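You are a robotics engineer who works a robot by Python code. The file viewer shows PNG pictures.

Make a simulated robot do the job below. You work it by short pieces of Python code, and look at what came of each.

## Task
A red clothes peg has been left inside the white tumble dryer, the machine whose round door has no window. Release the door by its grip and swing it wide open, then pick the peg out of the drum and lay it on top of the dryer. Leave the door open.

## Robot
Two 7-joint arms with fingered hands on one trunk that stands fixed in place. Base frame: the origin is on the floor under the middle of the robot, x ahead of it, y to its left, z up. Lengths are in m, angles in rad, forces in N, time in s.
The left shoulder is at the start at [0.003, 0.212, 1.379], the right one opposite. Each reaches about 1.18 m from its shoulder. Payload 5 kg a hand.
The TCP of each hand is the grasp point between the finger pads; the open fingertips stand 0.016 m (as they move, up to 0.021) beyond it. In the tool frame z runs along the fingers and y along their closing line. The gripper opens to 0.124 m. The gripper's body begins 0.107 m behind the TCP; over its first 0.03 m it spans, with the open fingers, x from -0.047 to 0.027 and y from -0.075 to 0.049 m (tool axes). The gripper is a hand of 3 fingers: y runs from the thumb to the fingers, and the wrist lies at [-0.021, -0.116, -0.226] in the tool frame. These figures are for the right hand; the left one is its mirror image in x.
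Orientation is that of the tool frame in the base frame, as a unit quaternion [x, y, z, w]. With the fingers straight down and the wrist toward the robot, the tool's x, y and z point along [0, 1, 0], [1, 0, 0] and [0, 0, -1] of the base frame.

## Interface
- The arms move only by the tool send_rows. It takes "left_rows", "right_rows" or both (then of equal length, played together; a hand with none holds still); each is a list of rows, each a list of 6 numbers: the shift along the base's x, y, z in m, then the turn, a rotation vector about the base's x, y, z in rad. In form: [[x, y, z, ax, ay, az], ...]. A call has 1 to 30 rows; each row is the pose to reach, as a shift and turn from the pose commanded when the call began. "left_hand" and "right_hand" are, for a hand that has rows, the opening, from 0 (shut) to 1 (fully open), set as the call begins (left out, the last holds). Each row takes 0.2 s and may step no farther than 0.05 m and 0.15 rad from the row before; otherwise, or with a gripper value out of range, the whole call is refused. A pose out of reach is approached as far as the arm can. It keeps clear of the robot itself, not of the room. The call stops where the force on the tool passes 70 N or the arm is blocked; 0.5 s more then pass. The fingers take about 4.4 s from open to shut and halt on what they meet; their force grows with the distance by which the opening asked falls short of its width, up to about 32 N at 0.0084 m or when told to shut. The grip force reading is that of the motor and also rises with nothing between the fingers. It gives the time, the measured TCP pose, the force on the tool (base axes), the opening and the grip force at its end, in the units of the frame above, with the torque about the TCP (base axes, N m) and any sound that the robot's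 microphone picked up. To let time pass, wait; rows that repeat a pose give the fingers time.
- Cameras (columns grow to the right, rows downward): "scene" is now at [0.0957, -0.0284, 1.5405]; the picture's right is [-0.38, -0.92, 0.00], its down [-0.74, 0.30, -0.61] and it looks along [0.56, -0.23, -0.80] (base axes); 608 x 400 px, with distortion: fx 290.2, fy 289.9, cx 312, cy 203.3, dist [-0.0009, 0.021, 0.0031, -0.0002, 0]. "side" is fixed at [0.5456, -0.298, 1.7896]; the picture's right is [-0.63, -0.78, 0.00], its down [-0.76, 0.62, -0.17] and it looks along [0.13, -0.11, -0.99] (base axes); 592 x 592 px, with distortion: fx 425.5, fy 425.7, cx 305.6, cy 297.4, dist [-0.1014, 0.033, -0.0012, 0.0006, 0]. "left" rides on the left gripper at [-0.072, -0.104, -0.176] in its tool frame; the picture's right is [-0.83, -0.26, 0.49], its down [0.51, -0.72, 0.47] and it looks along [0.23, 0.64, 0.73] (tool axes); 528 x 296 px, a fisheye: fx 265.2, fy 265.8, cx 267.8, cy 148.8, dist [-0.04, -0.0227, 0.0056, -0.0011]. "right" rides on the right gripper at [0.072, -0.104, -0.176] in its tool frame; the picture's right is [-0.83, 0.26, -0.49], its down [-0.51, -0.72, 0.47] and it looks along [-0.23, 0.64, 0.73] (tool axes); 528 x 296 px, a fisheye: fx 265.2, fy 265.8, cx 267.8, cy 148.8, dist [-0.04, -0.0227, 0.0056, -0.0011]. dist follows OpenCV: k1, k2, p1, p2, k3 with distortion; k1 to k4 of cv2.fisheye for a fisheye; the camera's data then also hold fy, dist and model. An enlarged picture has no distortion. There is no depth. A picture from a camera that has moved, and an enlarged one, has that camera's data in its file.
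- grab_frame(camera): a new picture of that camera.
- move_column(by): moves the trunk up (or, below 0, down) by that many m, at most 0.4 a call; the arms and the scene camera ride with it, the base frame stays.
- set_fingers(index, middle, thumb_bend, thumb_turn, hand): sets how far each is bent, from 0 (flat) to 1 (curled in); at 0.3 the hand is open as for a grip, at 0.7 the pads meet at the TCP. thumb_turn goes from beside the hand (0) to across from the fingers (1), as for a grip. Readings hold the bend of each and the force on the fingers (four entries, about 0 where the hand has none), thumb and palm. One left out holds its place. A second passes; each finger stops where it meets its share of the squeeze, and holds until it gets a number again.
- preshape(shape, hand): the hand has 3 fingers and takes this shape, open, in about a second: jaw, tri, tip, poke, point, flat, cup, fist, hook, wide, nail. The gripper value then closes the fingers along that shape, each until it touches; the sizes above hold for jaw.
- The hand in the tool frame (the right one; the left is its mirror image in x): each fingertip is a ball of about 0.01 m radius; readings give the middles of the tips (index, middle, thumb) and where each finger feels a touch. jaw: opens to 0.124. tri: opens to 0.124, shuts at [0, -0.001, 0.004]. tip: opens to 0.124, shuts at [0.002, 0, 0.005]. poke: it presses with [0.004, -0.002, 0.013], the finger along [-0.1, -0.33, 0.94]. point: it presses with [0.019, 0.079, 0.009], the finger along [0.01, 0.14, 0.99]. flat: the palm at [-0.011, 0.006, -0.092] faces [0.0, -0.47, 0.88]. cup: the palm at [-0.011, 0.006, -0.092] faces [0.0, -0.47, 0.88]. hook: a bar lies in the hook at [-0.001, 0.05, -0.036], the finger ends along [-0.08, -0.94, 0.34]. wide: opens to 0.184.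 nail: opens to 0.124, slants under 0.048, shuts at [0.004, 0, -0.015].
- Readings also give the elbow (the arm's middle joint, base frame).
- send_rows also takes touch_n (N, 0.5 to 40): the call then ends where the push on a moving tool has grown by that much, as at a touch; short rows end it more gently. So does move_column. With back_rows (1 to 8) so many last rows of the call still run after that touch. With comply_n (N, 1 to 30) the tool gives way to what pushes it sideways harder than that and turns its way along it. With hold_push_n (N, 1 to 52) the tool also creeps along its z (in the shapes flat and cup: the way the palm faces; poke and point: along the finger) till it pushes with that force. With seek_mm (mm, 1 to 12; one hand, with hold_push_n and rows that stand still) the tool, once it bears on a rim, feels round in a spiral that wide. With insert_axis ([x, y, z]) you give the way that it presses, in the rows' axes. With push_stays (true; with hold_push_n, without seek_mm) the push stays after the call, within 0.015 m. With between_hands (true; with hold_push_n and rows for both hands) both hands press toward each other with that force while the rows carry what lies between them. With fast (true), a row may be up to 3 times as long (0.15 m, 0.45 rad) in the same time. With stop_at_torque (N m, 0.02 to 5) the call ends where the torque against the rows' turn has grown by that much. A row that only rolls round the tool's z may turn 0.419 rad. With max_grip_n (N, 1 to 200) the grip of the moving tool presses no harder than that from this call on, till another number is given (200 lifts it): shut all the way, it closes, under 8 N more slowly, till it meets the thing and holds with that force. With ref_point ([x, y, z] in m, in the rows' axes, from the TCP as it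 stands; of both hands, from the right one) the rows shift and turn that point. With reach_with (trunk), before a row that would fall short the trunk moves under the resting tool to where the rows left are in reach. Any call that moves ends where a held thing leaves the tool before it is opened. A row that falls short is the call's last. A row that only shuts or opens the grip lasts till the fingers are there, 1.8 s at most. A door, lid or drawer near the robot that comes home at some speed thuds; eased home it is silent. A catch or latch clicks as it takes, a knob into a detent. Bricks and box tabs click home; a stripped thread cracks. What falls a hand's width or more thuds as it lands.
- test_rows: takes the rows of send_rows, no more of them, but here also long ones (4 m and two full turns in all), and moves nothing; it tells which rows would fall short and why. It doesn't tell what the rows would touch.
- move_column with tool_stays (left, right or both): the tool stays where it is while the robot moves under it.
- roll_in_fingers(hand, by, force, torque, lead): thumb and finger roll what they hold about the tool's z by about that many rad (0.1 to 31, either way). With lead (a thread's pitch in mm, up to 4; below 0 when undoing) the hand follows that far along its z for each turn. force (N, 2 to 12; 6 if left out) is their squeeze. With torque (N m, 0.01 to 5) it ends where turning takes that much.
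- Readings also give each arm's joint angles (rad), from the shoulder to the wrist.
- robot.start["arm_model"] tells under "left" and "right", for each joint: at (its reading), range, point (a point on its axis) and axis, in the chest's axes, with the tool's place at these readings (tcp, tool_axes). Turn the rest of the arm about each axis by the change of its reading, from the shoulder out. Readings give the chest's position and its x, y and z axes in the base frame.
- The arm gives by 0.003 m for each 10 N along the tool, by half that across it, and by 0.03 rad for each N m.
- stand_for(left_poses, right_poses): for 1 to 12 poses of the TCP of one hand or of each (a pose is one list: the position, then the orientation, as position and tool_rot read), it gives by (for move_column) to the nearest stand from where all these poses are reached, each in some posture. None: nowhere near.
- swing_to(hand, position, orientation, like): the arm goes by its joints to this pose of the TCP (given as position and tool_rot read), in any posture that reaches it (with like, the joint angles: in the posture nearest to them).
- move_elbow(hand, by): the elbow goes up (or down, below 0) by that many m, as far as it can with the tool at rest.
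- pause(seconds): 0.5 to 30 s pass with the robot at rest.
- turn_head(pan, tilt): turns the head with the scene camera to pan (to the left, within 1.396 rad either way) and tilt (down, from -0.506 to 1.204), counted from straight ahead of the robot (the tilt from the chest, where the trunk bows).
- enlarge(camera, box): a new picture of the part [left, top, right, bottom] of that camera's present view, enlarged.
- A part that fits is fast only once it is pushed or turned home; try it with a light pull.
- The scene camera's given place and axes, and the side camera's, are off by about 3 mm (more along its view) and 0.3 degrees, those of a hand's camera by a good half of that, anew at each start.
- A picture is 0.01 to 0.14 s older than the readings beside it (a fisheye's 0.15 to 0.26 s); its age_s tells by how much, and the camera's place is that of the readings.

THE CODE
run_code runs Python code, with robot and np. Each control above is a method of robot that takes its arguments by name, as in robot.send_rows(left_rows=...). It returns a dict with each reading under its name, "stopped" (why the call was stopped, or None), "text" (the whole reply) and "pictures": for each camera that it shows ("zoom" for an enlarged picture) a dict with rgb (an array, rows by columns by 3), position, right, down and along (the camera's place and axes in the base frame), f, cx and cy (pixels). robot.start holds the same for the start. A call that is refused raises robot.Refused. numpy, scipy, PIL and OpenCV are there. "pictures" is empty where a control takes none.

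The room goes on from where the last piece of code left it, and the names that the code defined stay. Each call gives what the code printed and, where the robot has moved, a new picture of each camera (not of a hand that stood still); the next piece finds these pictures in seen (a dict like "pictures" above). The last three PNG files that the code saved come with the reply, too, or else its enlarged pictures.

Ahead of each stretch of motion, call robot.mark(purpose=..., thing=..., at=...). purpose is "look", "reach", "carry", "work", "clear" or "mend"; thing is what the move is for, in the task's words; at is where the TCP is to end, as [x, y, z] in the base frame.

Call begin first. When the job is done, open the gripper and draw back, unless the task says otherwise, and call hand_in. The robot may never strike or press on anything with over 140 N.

Request:
begin()

```text
The code runs in /workdir/runs/start0.
time: 0.0
left_position: [0.593, -0.0957, 1.0694]
left_tool_rot: [0.707, 0.707, 0.0, 0.0]
left_force: [0.4, -0.2, 0.8]
left_wrist_torque: [0.0, 0.03, 0.0]
left_width: 0.1233
left_finger_force: 0.1
left_shape: jaw
left_bend: [0.3, 0.3, 0.3, 0.97]
left_finger forces: [0.0, 0.1, 0.1, 0.0, 0.0, 0.1]
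left_fingertips: [[-0.0089, 0.0708, 0.004], [0.0158, 0.0709, 0.0049], [-0.0001, -0.0727, 0.0016]]
left_joint angles: [1.281, 0.38, -1.325, 1.995, 0.6, -1.728, 1.401]
left_elbow: [0.4286, 0.3552, 1.2071]
right_position: [0.4293, -0.5454, 1.1192]
right_tool_rot: [0.707, 0.707, -0.001, 0.0]
right_force: [0.3, -0.6, -0.2]
right_wrist_torque: [0.01, 0.01, 0.05]
right_width: 0.1237
right_finger_force: 0.0
right_shape: jaw
right_bend: [0.3, 0.3, 0.3, 0.97]
right_finger forces: [0.0, 0.0, 0.0, 0.0, 0.0, 0.0]
right_fingertips: [[0.0095, 0.0709, 0.0032], [-0.0158, 0.0723, 0.0045], [0.0002, -0.0721, 0.002]]
right_joint angles: [-0.049, 0.784, 0.702, 2.225, 1.005, -1.677, 0.068]
right_elbow: [-0.0246, -0.5668, 1.0568]
trunk travel left (down, up): [-0.563, 0.0]
chest position: [-0.0174, -0.0009, 1.3823]
chest axes: [[0.9931, 0.0, -0.1172], [0.0, 1.0, 0.0], [0.1172, 0.0, 0.9931]]
head pan, tilt: [-0.393, 0.92]
at 0 s; pictures: scene, right, left, side
```

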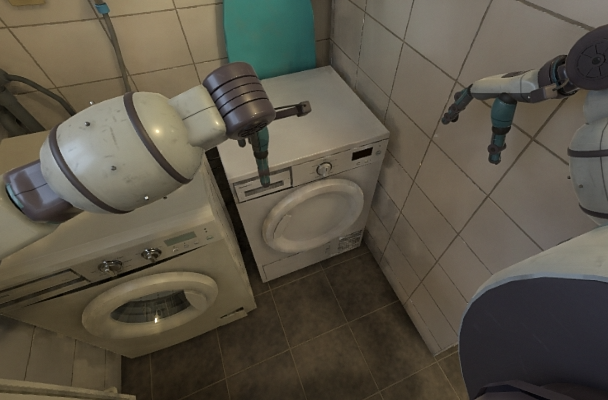

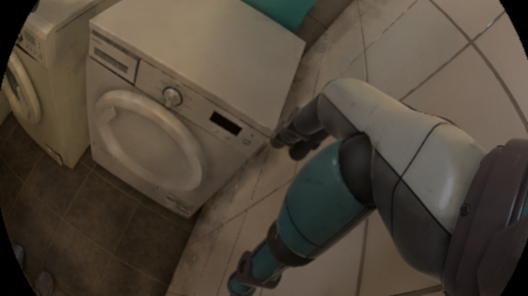

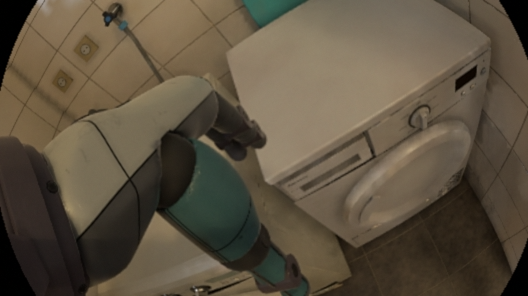

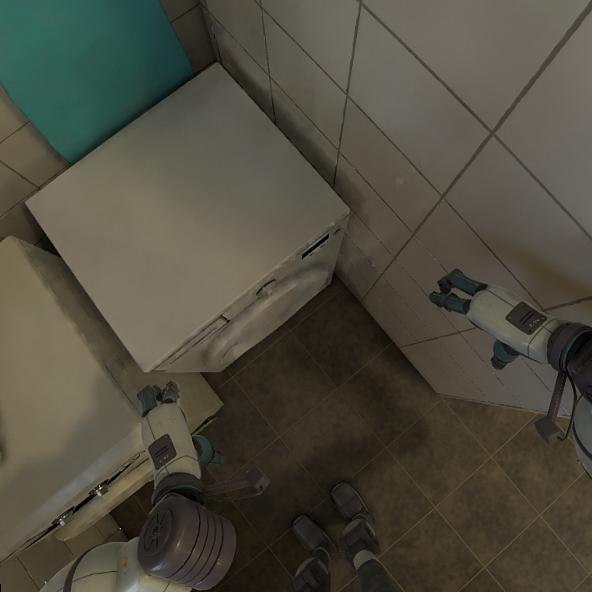

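```python
import cv2, pickle
from PIL import Image
print(robot.start.keys())
for k,v in robot.start['pictures'].items():
    print(k,{a:(b if a!='rgb' else b.shape) for a,b in v.items()})
print(robot.start['arm_model'])
z1=robot.enlarge(camera='scene',box=[225,130,400,290])
z2=robot.enlarge(camera='right',box=[75,60,235,225])
z3=robot.enlarge(camera='left',box=[330,100,490,250])
print(z1['text'])
```

```text
dict_keys(['stopped', 'text', 'time', 'left_position', 'left_tool_rot', 'left_force', 'left_wrist_torque', 'left_width', 'left_finger_force', 'left_shape', 'left_bend', 'left_finger forces', 'left_fingertips', 'left_joint angles', 'left_elbow', 'right_position', 'right_tool_rot', 'right_force', 'right_wrist_torque', 'right_width', 'right_finger_force', 'right_shape', 'right_bend', 'right_finger forces', 'right_fingertips', 'right_joint angles', 'right_elbow', 'trunk travel left (down, up)', 'chest position', 'chest axes', 'head pan, tilt', 'pictures', 'arm_model'])
scene {'position': array([ 0.0957, -0.0284,  1.5405]), 'right': array([-0.3821, -0.9241,  0.    ]), 'down': array([-0.7354,  0.3041, -0.6055]), 'along': array([ 0.5596, -0.2314, -0.7958]), 'f': 290.2, 'cx': 312.0, 'cy': 203.3, 'fy': 289.9, 'dist': array([-0.0009,  0.021 ,  0.0031, -0.0002,  0.    ]), 'model': 'radial', 'age_s': 0.029, 'rgb': (400, 608, 3)}
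right {'position': array([ 0.3247, -0.4726,  1.2946]), 'right': array([ 0.2622, -0.83  ,  0.4923]), 'down': array([-0.7217, -0.5073, -0.4709]), 'along': array([ 0.6406, -0.2318, -0.732 ]), 'f': 265.2, 'cx': 267.8, 'cy': 148.8, 'fy': 265.8, 'dist': array([-0.04  , -0.0227,  0.0056, -0.0011]), 'model': 'fisheye', 'age_s': 0.23, 'rgb': (296, 528, 3)}
left {'position': array([ 0.4893, -0.1683,  1.245 ]), 'right': array([-0.2616, -0.8302, -0.4923]), 'down': array([-0.7219,  0.5069, -0.4713]), 'along': array([ 0.6408,  0.2321, -0.7319]), 'f': 265.2, 'cx': 267.8, 'cy': 148.8, 'fy': 265.8, 'dist': array([-0.04  , -0.0227,  0.0056, -0.0011]), 'model': 'fisheye', 'age_s': 0.197, 'rgb': (296, 528, 3)}
side {'position': array([ 0.5456, -0.298 ,  1.7896]), 'right': array([-0.6317, -0.7752,  0.    ]), 'down': array([-0.7639,  0.6225, -0.1702]), 'along': array([ 0.1319, -0.1075, -0.9854]), 'f': 425.5, 'cx': 305.6, 'cy': 297.4, 'fy': 425.7, 'dist': array([-0.1014,  0.033 , -0.0012,  0.0006,  0.    ]), 'model': 'radial', 'age_s': 0.044, 'rgb': (592, 592, 3)}
{'left': {'at': [1.28055, 0.38031, -1.32453, 1.99421, 0.60074, -1.72753, 1.40115], 'range': [[-1.15192, 2.96706], [-0.40143, 2.56563], [-2.56563, 2.56563], [0.03491, 2.51327], [-2.86234, 2.86234], [-2.00713, 2.00713], [-3.00197, 3.00197]], 'point': [[0.02, 0.1279, 0.0], [0.02, 0.2117, 0.0], [0.1477, 0.265, -0.0381], [0.4605, 0.357, -0.1225], [0.4975, 0.2183, -0.097], [0.5013, -0.0741, -0.0285], [0.5393, -0.0741, -0.0683]], 'axis': [[0.0, -1.0, 0.0], [0.2863, 0.0, 0.9582], [-0.8897, -0.3713, 0.2658], [-0.1909, -0.2263, -0.9552], [-0.0126, 0.9736, -0.2281], [-0.7123, -0.1689, -0.6813], [-0.6912, 0.0, 0.7226]], 'slides': [False, False, False, False, False, False, False], 'tcp': [0.6427, -0.0954, -0.2389], 'tool_axes': [[-0.0001, 1.0, 0.0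], [0.9931, 0.0001, 0.1171], [0.1171, 0.0, -0.9931]]}, 'right': {'at': [-0.04835, 0.78383, 0.7018, 2.22582, 1.00496, -1.67726, 0.06807], 'range': [[-1.15192, 2.96706], [-0.40143, 2.56563], [-2.56563, 2.56563], [0.03491, 2.51327], [-2.86234, 2.86234], [-2.00713, 2.00713], [-3.00197, 3.00197]], 'point': [[0.02, -0.128, 0.0], [0.02, -0.2117, 0.0], [0.0151, -0.3131, -0.1015], [0.0318, -0.5659, -0.3234], [0.1389, -0.5865, -0.2266], [0.332, -0.5662, 0.0024], [0.3701, -0.5662, -0.0373]], 'axis': [[0.0, -1.0, 0.0], [-0.9988, 0.0, 0.0484], [-0.0343, -0.706, -0.7074], [-0.6187, -0.5409, 0.5698], [0.6433, 0.0676, 0.7627], [0.0491, -0.9977, 0.0471], [0.6914, -0.0001, -0.7225]], 'slides': [False, False, False, False, False, False, False], 'tcp': [0.4735, -0.5448, -0.208], 'tool_axes': [[0.0, 1.0, -0.0001], [0.9931, 0.0, 0.1173], [0.1173, -0.0001, -0.9931]]}}
2.48 times; it has an f, cx and cy of its own
at 0 s; pictures: 002_zoom.png, 003_zoom.png, 004_zoom.png
```

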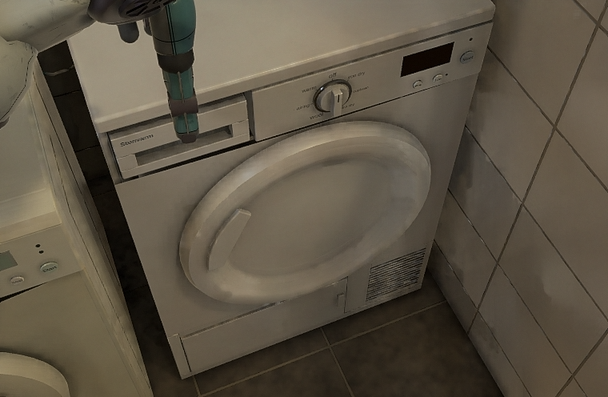

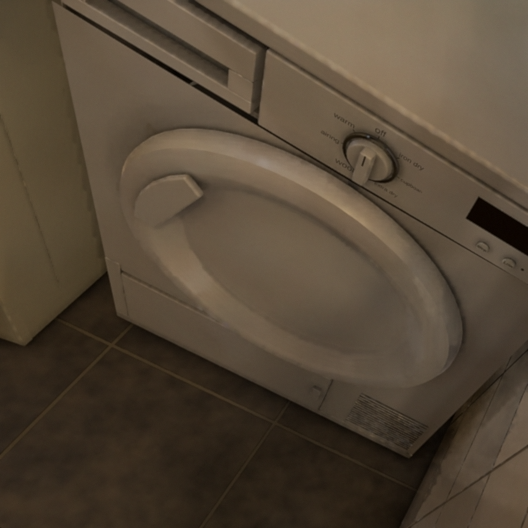

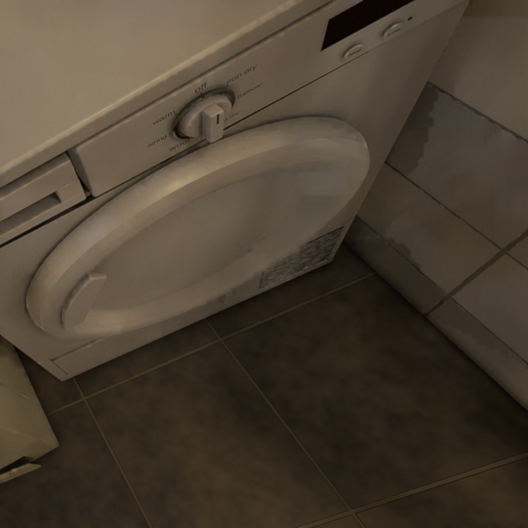

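```python
def cam(r,k='zoom'): return r['pictures'][k]
def show(c,name,gain=1.8,scale=1.5):
    im=np.clip(255*(c['rgb']/255.*gain),0,255).astype(np.uint8)
    im=cv2.resize(im,None,fx=scale,fy=scale,interpolation=cv2.INTER_CUBIC)
    Image.fromarray(im).save(name)
g1=cam(robot.enlarge(camera='scene',box=[255,198,315,258]))
g2=cam(robot.enlarge(camera='right',box=[85,90,135,140]))
g3=cam(robot.enlarge(camera='left',box=[338,185,388,235]))
g4=cam(robot.enlarge(camera='side',box=[190,300,280,390]))
for i,g in enumerate([g1,g2,g3]):
    show(g,f'g{i+1}.png',scale=1); print({a:(b if a!='rgb' else b.shape) for a,b in g.items()})
```

```text
{'position': array([ 0.0957, -0.0284,  1.5405]), 'right': array([-0.3821, -0.9241,  0.    ]), 'down': array([-0.7354,  0.3041, -0.6055]), 'along': array([ 0.5596, -0.2314, -0.7958]), 'f': 1918.8, 'cx': 482.6, 'cy': 35.3, 'age_s': 0.029, 'rgb': (397, 608, 3)}
{'position': array([ 0.3247, -0.4726,  1.2946]), 'right': array([ 0.2622, -0.83  ,  0.4923]), 'down': array([-0.7217, -0.5073, -0.4709]), 'along': array([ 0.6406, -0.2318, -0.732 ]), 'f': 1636.1, 'cx': 1436.7, 'cy': 524.4, 'age_s': 0.23, 'rgb': (528, 528, 3)}
{'position': array([ 0.4893, -0.1683,  1.245 ]), 'right': array([-0.2616, -0.8302, -0.4923]), 'down': array([-0.7219,  0.5069, -0.4713]), 'along': array([ 0.6408,  0.2321, -0.7319]), 'f': 1969.7, 'cx': -514.7, 'cy': -238.8, 'age_s': 0.197, 'rgb': (528, 528, 3)}
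at 0 s; pictures: g1.png, g2.png, g3.png
```

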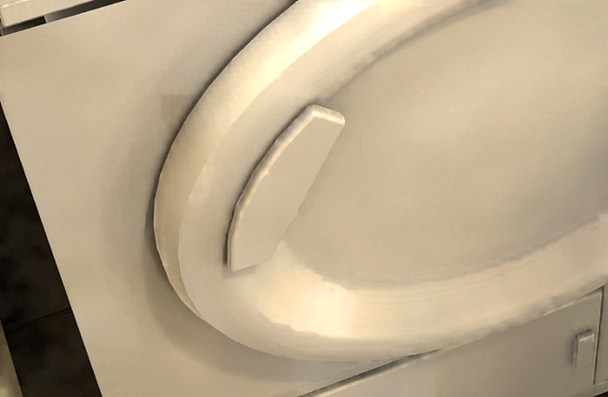

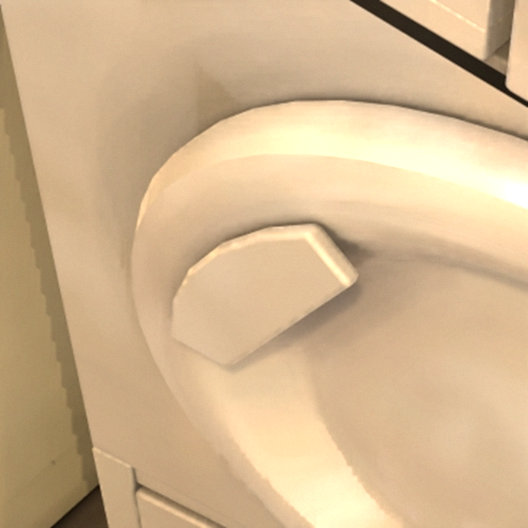

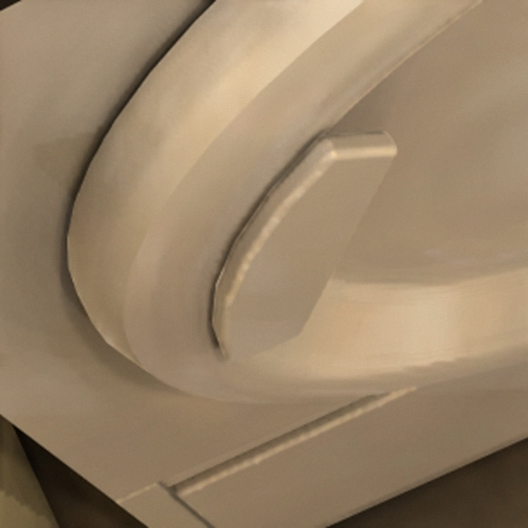

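```python
from scipy.spatial.transform import Rotation as Rot
np.set_printoptions(precision=4,suppress=True,linewidth=160)
def ray(c,uv):
    K=np.array([[c['f'],0,c['cx']],[0,c.get('fy',c['f']),c['cy']],[0,0,1.]])
    p=np.array([[uv]],float)
    if c.get('model')=='fisheye': n=cv2.fisheye.undistortPoints(p,K,np.array(c['dist']))[0,0]
    elif c.get('model')=='radial': n=cv2.undistortPoints(p,K,np.array(c['dist']))[0,0]
    else: n=np.array([(uv[0]-c['cx'])/c['f'],(uv[1]-c['cy'])/c['f']])
    d=n[0]*c['right']+n[1]*c['down']+c['along']
    return np.array(c['position']),d/np.linalg.norm(d)
def proj(c,P):
    P=np.atleast_2d(P)-c['position']
    Q=np.stack([P@c['right'],P@c['down'],P@c['along']],1)
    K=np.array([[c['f'],0,c['cx']],[0,c.get('fy',c['f']),c['cy']],[0,0,1.]])
    if c.get('model')=='fisheye': return cv2.fisheye.projectPoints(Q[None],np.zeros(3),np.zeros(3),K,np.array(c['dist']))[0][0]
    return cv2.projectPoints(Q,np.zeros(3),np.zeros(3),K,np.array(c.get('dist',np.zeros(5))))[0][:,0]
def tri(*obs):
    A=np.zeros((3,3));b=np.zeros(3);rs=[]
    for c,uv in obs:
        o,d=ray(c,uv);M=np.eye(3)-np.outer(d,d);A+=M;b+=M@o;rs.append((o,M))
    P=np.linalg.solve(A,b)
    return P,np.array([np.linalg.norm(M@(P-o)) for o,M in rs])
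def onplane(c,uv,p0,n):
    o,d=ray(c,uv);n=np.array(n,float);return o+d*((np.array(p0)-o)@n)/(d@n)
S=robot.start['pictures']
print('grip top inner',tri((g1,(345,121)),(g2,(357,278)),(g3,(396,151))))
print('grip top outer',tri((g1,(314,109)),(g2,(313,230)),(g3,(329,145))))
print('grip bot inner',tri((g1,(274,257)),(g2,(232,366)),(g3,(300,335))))
print('grip bot outer',tri((g1,(231,271)),(g2,(172,338)),(g3,(226,359))))
print('top FL',tri((S['scene'],(228,179)),(S['side'],(145,372)),(S['left'],(267,182)),(S['right'],(89,22))))
print('top FR',tri((S['scene'],(389,133)),(S['side'],(350,210)),(S['left'],(491,43)),(S['right'],(274,133))))
print('top BR',tri((S['scene'],(330,66)),(S['side'],(218,62)),(S['right'],(305,41))))
print('top BL',tri((S['side'],(26,202)),(S['left'],(227,52))))
Z1,Z2,Z3=cam(z1),cam(z2),cam(z3)
print('bot FL',tri((Z1,(182,378)),(Z2,(118,315)),(Z3,(62,380))))
print('bot FR',tri((Z1,(421,288)),(Z2,(410,457)),(Z3,(333,260))))
show(g4,'g4.png',scale=1)
g5=cam(robot.enlarge(camera='side',box=[130,190,370,430]));show(g5,'g5.png',scale=1.5)
show(S['scene'],'s.png',scale=2)
```

```text
grip top inner (array([ 0.7197, -0.2001,  0.6128]), array([0.0011, 0.0035, 0.0038]))
grip top outer (array([ 0.7213, -0.1829,  0.6315]), array([0.0014, 0.001 , 0.0017]))
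grip bot inner (array([ 0.7177, -0.1443,  0.4947]), array([0.0013, 0.0023, 0.0032]))
grip bot outer (array([ 0.7205, -0.1164,  0.4905]), array([0.0017, 0.0011, 0.0012]))
top FL (array([ 0.7666, -0.0195,  0.8515]), array([0.0046, 0.0009, 0.0023, 0.0023]))
top FR (array([ 0.7646, -0.6115,  0.8524]), array([0.0051, 0.0014, 0.0063, 0.0021]))
top BR (array([ 1.2767, -0.6056,  0.8633]), array([0.0008, 0.0028, 0.0034]))
top BL (array([ 1.2757, -0.0258,  0.8629]), array([0.0025, 0.0025]))
bot FL (array([ 0.7638, -0.0198,  0.0207]), array([0.002 , 0.0004, 0.0017]))
bot FR (array([ 0.7591, -0.6086,  0.0308]), array([0.0018, 0.0023, 0.0019]))
at 0 s; pictures: g4.png, g5.png, s.png
```

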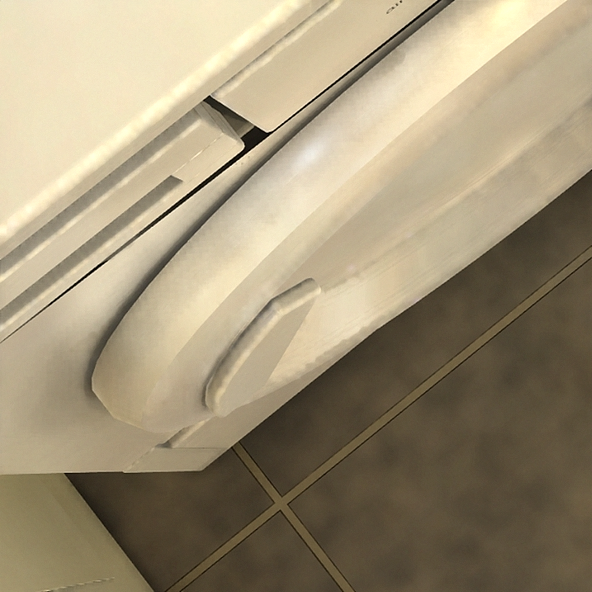

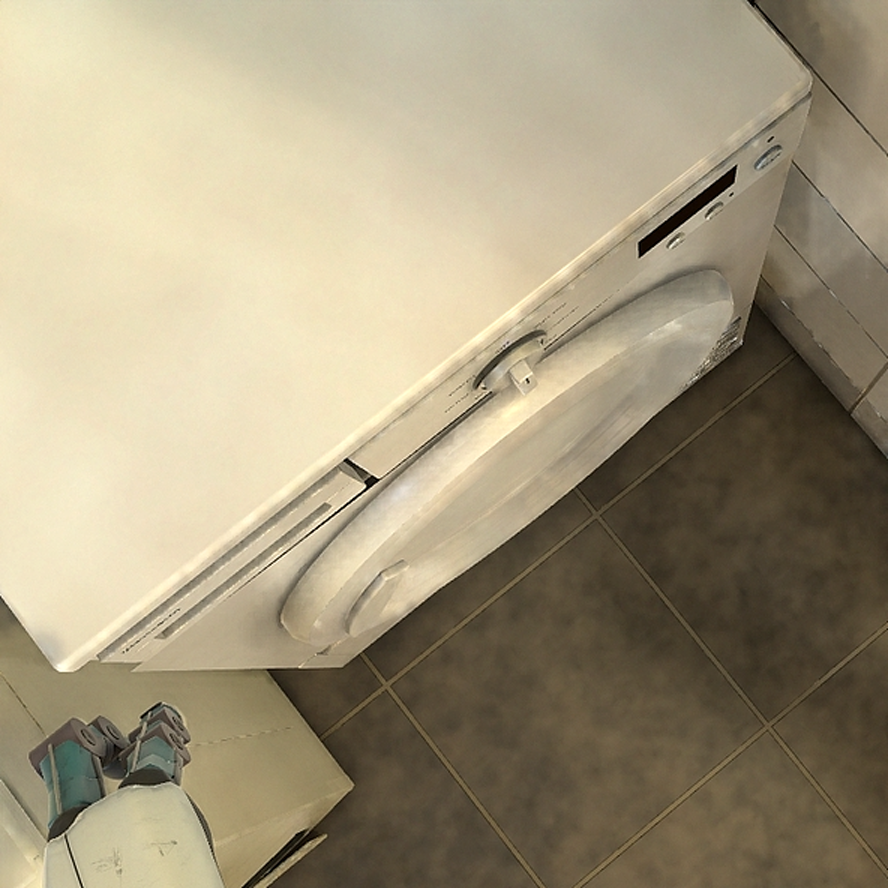

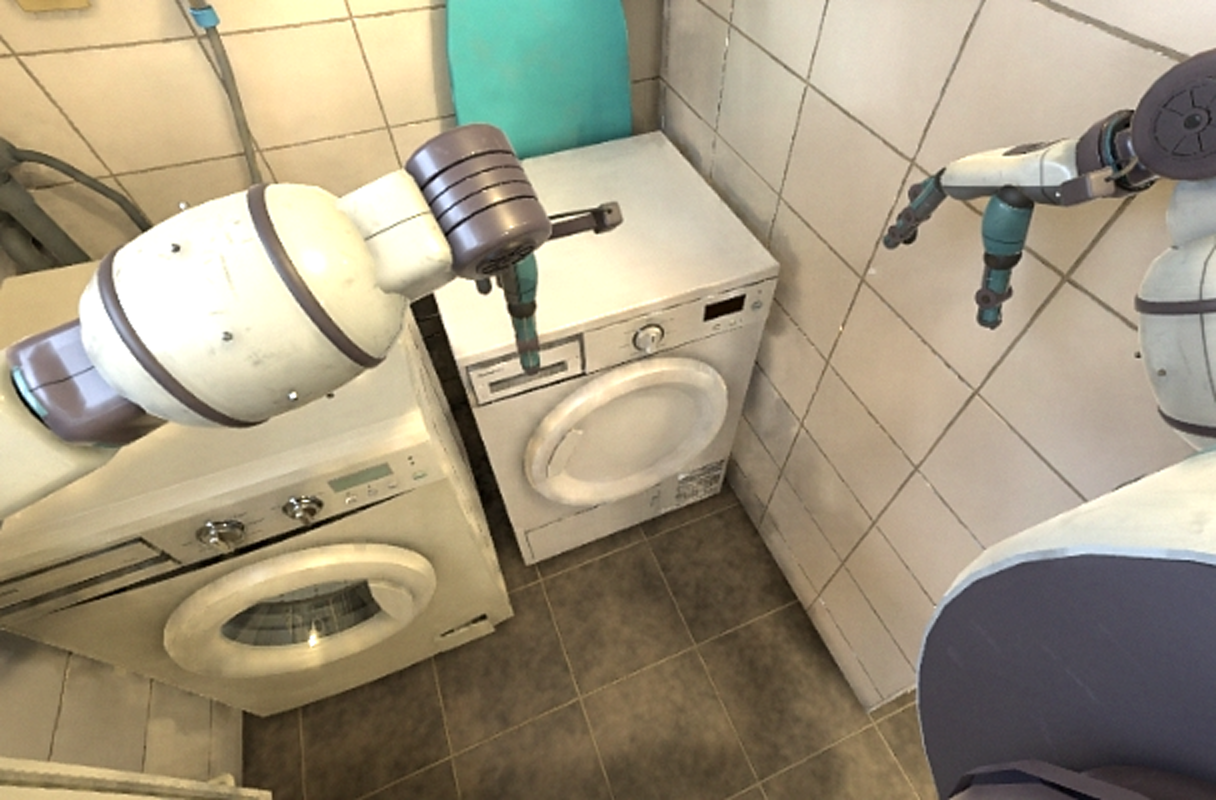

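```python
sc=S['scene'];sd=S['side']
F=lambda c,uv,z=0: onplane(c,uv,[0,0,z],[0,0,1])
print('wall end',F(sc,(436,361)),F(sd,(438,394)),'wall',F(sc,(380,268)),F(sd,(362,303)), F(sd,(570,418)))
print('washer bottom FR',F(sc,(256,307),0.02),F(sd,(223,404),0.02),tri((sc,(256,307)),(sd,(223,404))),F(sc,(131,358),0.02))
print('washer top FR',F(sc,(215,220),0.85))
print('feet',F(sd,(340,482),0.03),F(sd,(300,515),0.03))
print('left thing',F(sc,(135,397),0.8),F(sc,(120,380),0.0))
print('grip top inner',tri((g1,(345,121)),(g2,(357,278)),(g3,(396,151)),(g4,(322,291))))
print('grip top outer',tri((g1,(315,112)),(g2,(308,235)),(g3,(332,155)),(g4,(281,313))))
print('grip bot outer',tri((g1,(231,271)),(g2,(172,338)),(g3,(226,359)),(g4,(220,418))))
# rectified views of front
def rect(c,x,y0=0.0,y1=-0.63,z0=0.86,z1=0.15,res=0.001):
    ys=np.arange(y0,y1,-res);zs=np.arange(z0,z1,-res)
    Y,Z=np.meshgrid(ys,zs);P=np.stack([np.full(Y.size,x),Y.ravel(),Z.ravel()],1)
    uv=proj(c,P).reshape(*Y.shape,2).astype(np.float32)
    return np.clip(cv2.remap(c['rgb'],uv[...,0],uv[...,1],cv2.INTER_CUBIC)*1.9,0,255).astype(np.uint8)
Image.fromarray(np.hstack([rect(Z1,0.765),rect(Z2,0.765)])).save('r1.png')
Image.fromarray(np.hstack([rect(Z1,0.72),rect(Z2,0.72)])).save('r2.png')
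```

```text
wall end [ 0.0977 -0.6596  0.    ] [ 0.12   -0.6626  0.    ] wall [ 0.6032 -0.6574  0.    ] [ 0.6144 -0.6644  0.    ] [-0.3263 -1.0338  0.    ]
washer bottom FR [0.6536 0.0539 0.02  ] [0.653  0.0502 0.02  ] (array([0.654 , 0.0525, 0.0167]), array([0.0018, 0.0018])) [0.6536 0.6511 0.02  ]
washer top FR [0.6321 0.0503 0.85  ]
feet [ 0.1169 -0.125   0.03  ] [0.1184 0.079  0.03  ]
left thing [0.2865 0.2958 0.8   ] [0.5867 0.706  0.    ]
grip top inner (array([ 0.7182, -0.1999,  0.6148]), array([0.0013, 0.0043, 0.0032, 0.0014]))
grip top outer (array([ 0.7184, -0.1823,  0.6315]), array([0.0017, 0.0015, 0.002 , 0.0008]))
grip bot outer (array([ 0.7193, -0.1165,  0.4922]), array([0.0018, 0.0017, 0.0007, 0.0011]))
at 0 s; pictures: r1.png, r2.png
```

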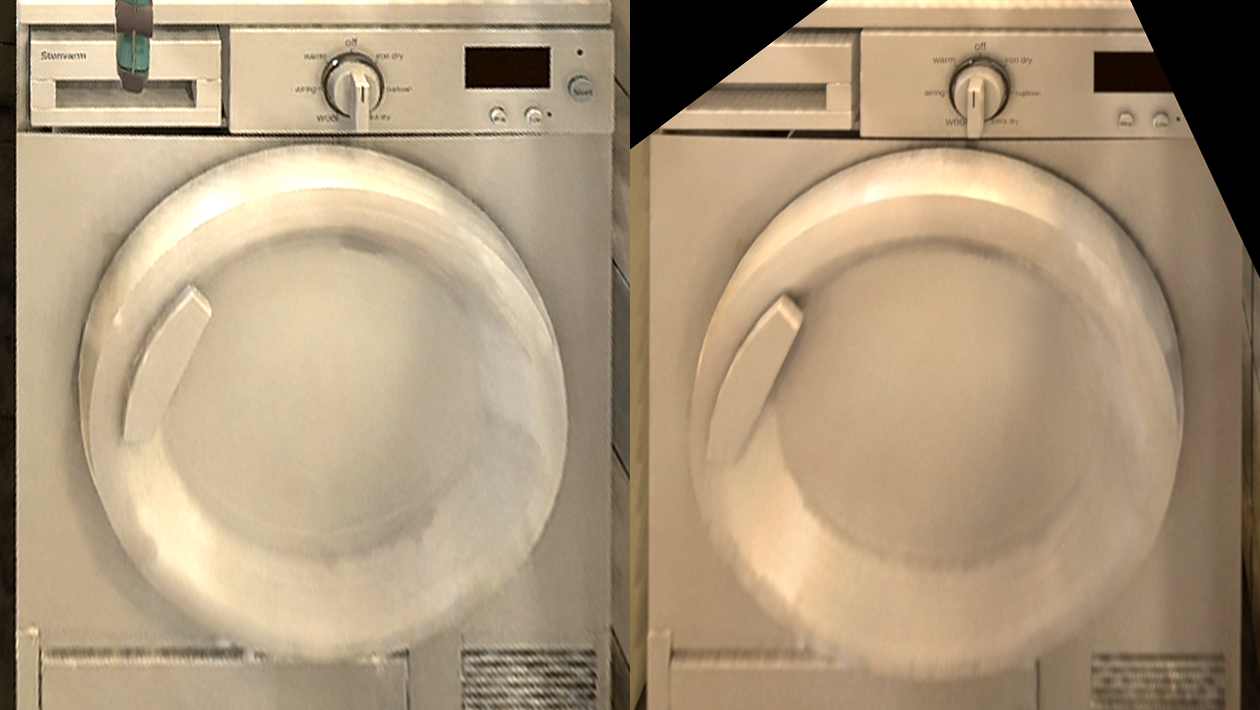

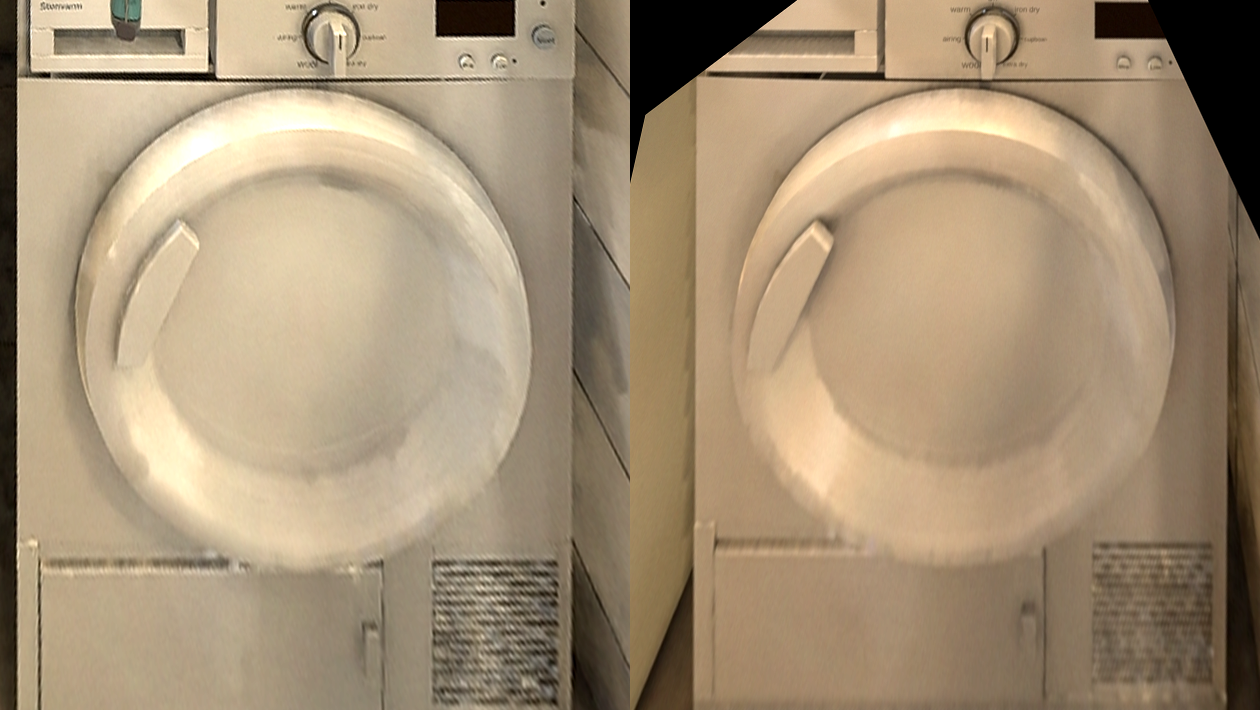

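```python
from scipy.optimize import least_squares
def enh(c,scale=2,clip=4):
    g=cv2.cvtColor(c['rgb'],cv2.COLOR_RGB2GRAY)
    g=cv2.createCLAHE(clip,(4,4)).apply(g)
    return cv2.cvtColor(cv2.resize(g,None,fx=scale,fy=scale,interpolation=cv2.INTER_CUBIC),cv2.COLOR_GRAY2RGB)
for i,c in enumerate([Z1,Z2,Z3]): Image.fromarray(enh(c)).save(f'e{i}.png')
```

```text
at 0 s; pictures: e0.png, e1.png, e2.png
```

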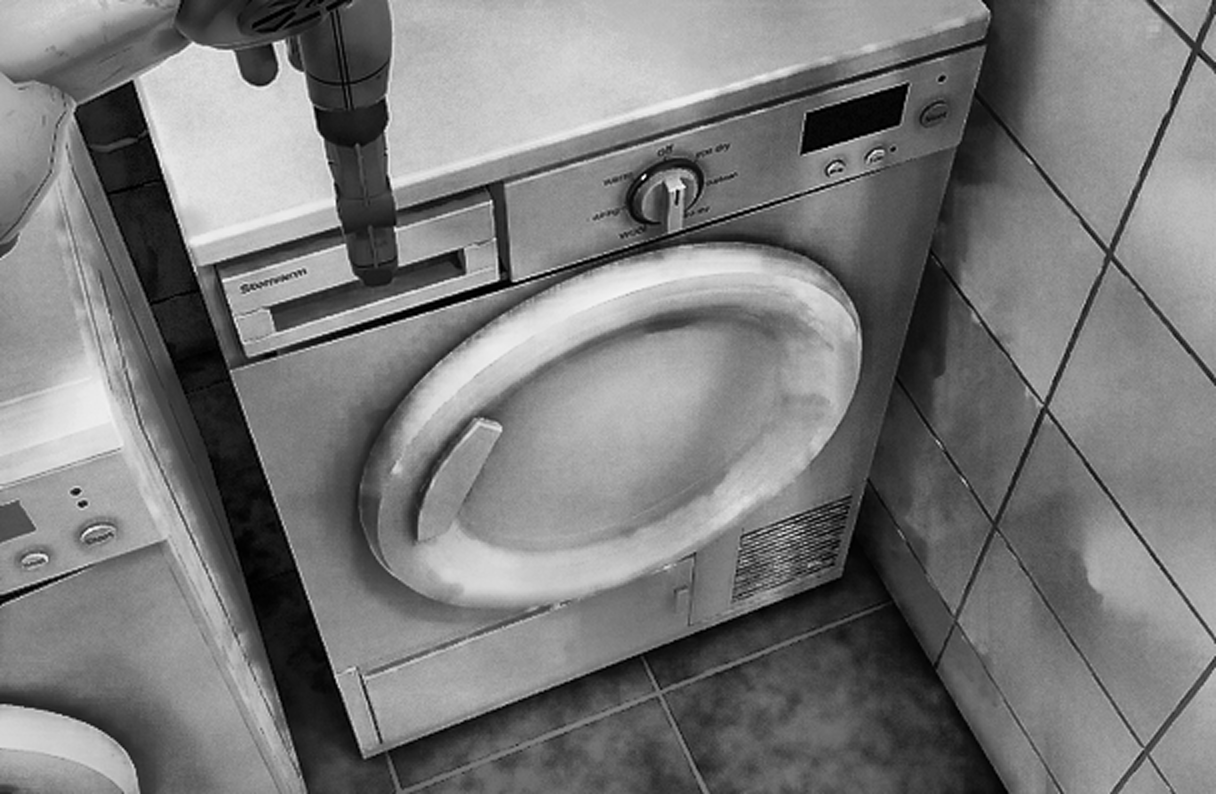

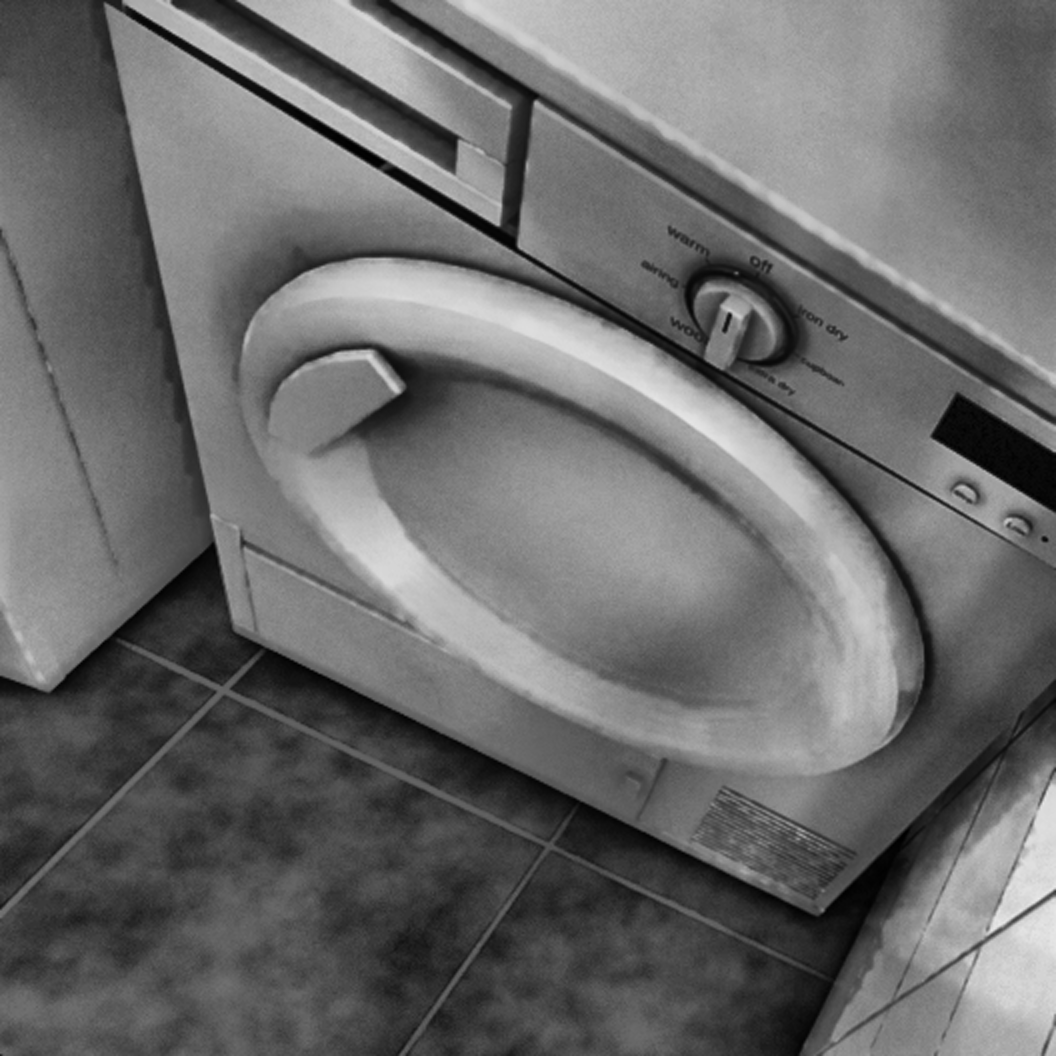

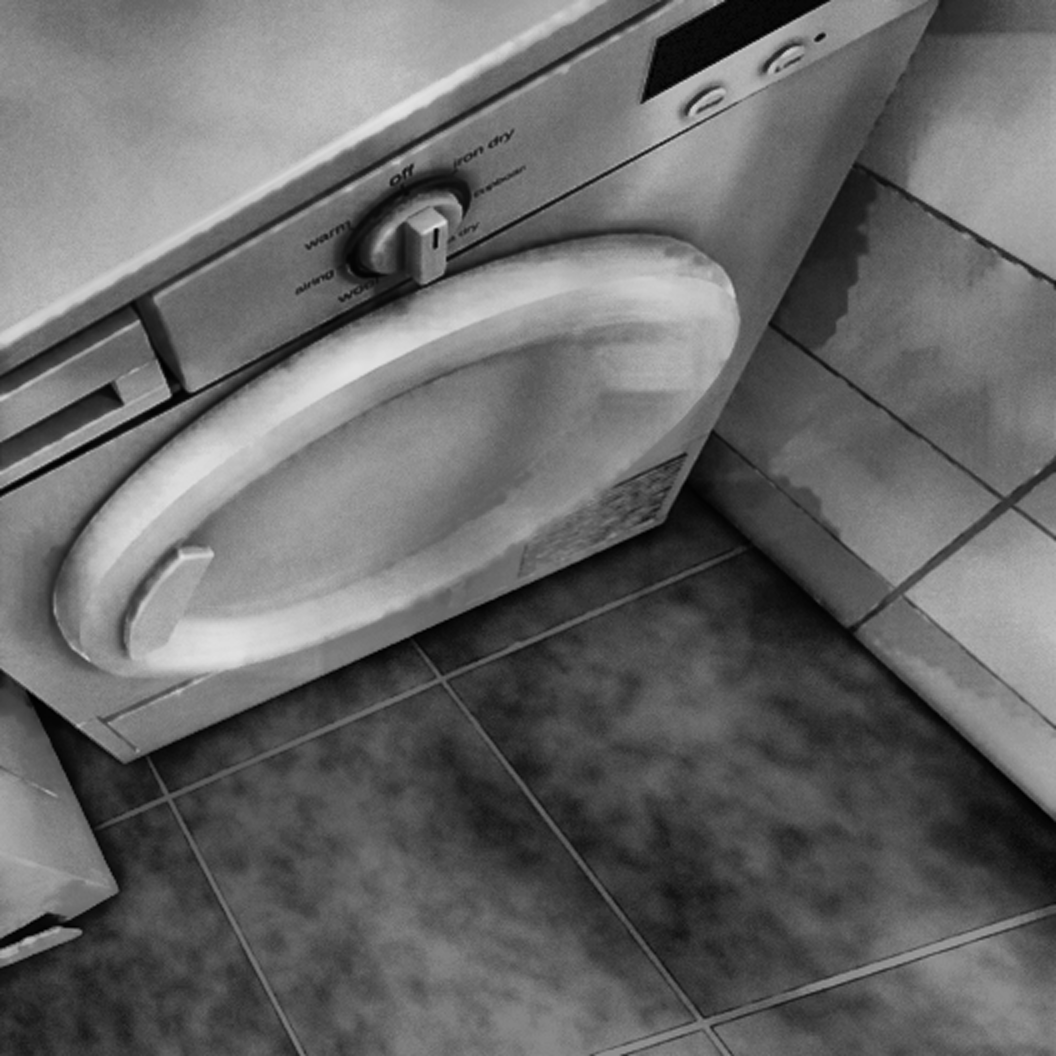

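```python
rings={'outer':[(Z1,[(360,500),(385,428),(450,348),(540,286),(700,243),(800,253),(850,295)]),(Z2,[(250,325),(300,274),(380,257),(520,279),(760,398),(860,505),(920,630)]),(Z3,[(54,595),(100,512),(200,415),(320,340),(540,247),(650,235),(720,265)])],
'ridge':[(Z1,[(378,530),(402,470),(500,360),(600,302),(700,277),(800,283)]),(Z2,[(330,300),(430,305),(540,333),(650,388),(760,472),(830,550),(897,690)]),(Z3,[(150,515),(250,428),(350,378),(480,320),(600,286)])],
'inner':[(Z1,[(456,522),(490,544),(540,550),(620,533),(720,474),(775,400),(770,330),(660,316),(580,346),(520,390)]),(Z2,[(365,440),(385,505),(440,570),(530,638),(630,690),(720,707),(810,600),(740,515),(640,440),(540,392),(450,372)]),(Z3,[(200,617),(300,604),(400,562),(500,500),(590,410),(560,339),(460,367),(350,418),(250,490)])]}
def res(p):
    r=[]
    for i,k in enumerate(rings):
        for c,pts in rings[k]:
            for uv in pts:
                P=onplane(c,np.array(uv)/2-0.25,[p[2+2*i],0,0],[1,0,0])
                r.append(np.hypot(P[1]-p[0],P[2]-p[1])-p[3+2*i])
    return r
o=least_squares(res,[-0.316,0.475,0.76,0.24,0.73,0.22,0.755,0.16],loss='soft_l1',f_scale=0.003)
print(o.x,np.std(o.fun))
def Rz_y(z,y):
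    z=np.array(z,float);z/=np.linalg.norm(z);y=np.array(y,float);y=y-z*(y@z);y/=np.linalg.norm(y)
    return Rot.from_matrix(np.stack([np.cross(y,z),y,z],1))
def pose(p,R): return [float(a) for a in list(p)+list(R.as_quat())]
a=np.radians(25);er=np.array([0,np.cos(a),np.sin(a)])
Rg=Rz_y([1,0,0],-er)
pg=np.array([0.75,-0.172,0.555])+0.03*er
for h in ['left','right']:
    print(h,robot.stand_for(**{h+'_poses':[pose(pg,Rg)]})['text'])
    for x in [0.9,1.0,1.1]:
        print(h,x,robot.stand_for(**{h+'_poses':[pose([x,-0.316,0.22],Rz_y([0.5,0,-0.86],[1,0,0]))]})['text'])
```

```text
[-0.3146  0.5016  0.7512  0.2318  0.7305  0.2173  0.7411  0.1566] 0.00523401856355299
left by: -0.2
left 0.9 by: None
left 1.0 by: None
left 1.1 by: None
right by: -0.5
right 0.9 by: -0.5
right 1.0 by: -0.5
right 1.1 by: None
at 0 s; pictures: scene, side
```

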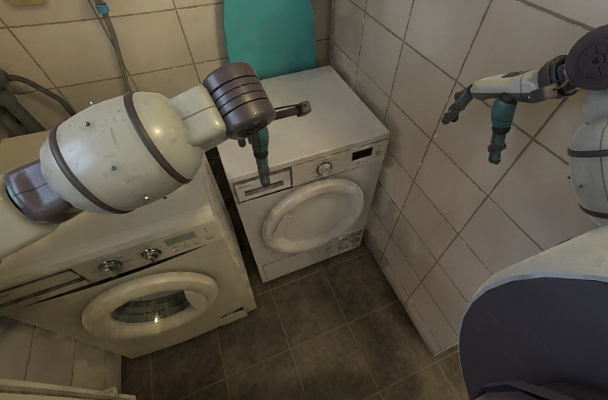

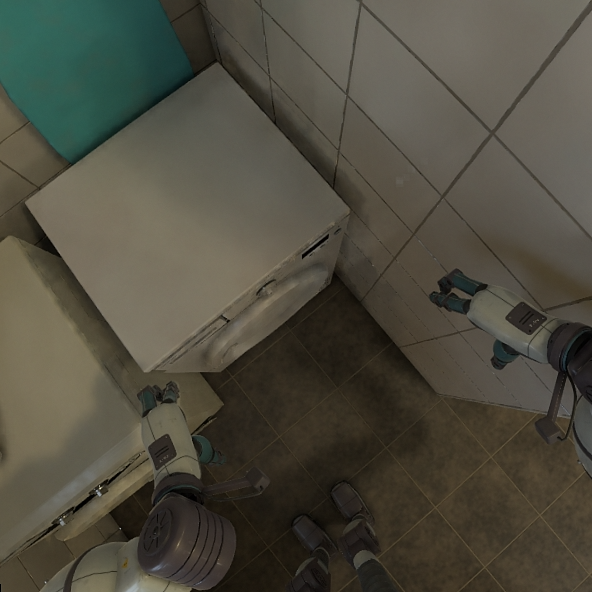

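```python
c=cam(robot.enlarge(camera='scene',box=[0,290,165,400]));show(c,'a.png',2.5,1.5)
c=cam(robot.enlarge(camera='side',box=[380,250,592,480]));
im=np.clip(c['rgb']*2.0,0,255).astype(np.uint8).copy()
for z in np.arange(0,1.4,0.1):
    u=proj(c,[0.115,-0.662,z])[0];cv2.circle(im,(int(u[0]),int(u[1])),3,(255,0,0),-1)
Image.fromarray(im).save('b.png')
print('wall tile',tri((sc,(456,80)),(sd,(492,134)),(S['right'],(472,43))), tri((sc,(432,140)),(sd,(443,196))))
print(robot.test_rows(left_rows=[[0,0,-0.1,0,0,0]]))
```

```text
wall tile (array([ 0.5966, -0.6414,  1.2573]), array([0.1036, 0.0594, 0.0583])) (array([ 0.6701, -0.7711,  0.8552]), array([0.0343, 0.0343]))
{'stopped': None, 'text': 'every row is in reach\nleft fingertips at the last pose, as now bent (base frame): [[0.664, -0.104, 0.965], [0.664, -0.079, 0.964], [0.521, -0.095, 0.967]]', 'every row is in reach': '', 'left fingertips at the last pose, as now bent (base frame)': [[0.664, -0.104, 0.965], [0.664, -0.079, 0.964], [0.521, -0.095, 0.967]], 'pictures': {}}
at 0 s; pictures: scene, side, a.png, b.png
```

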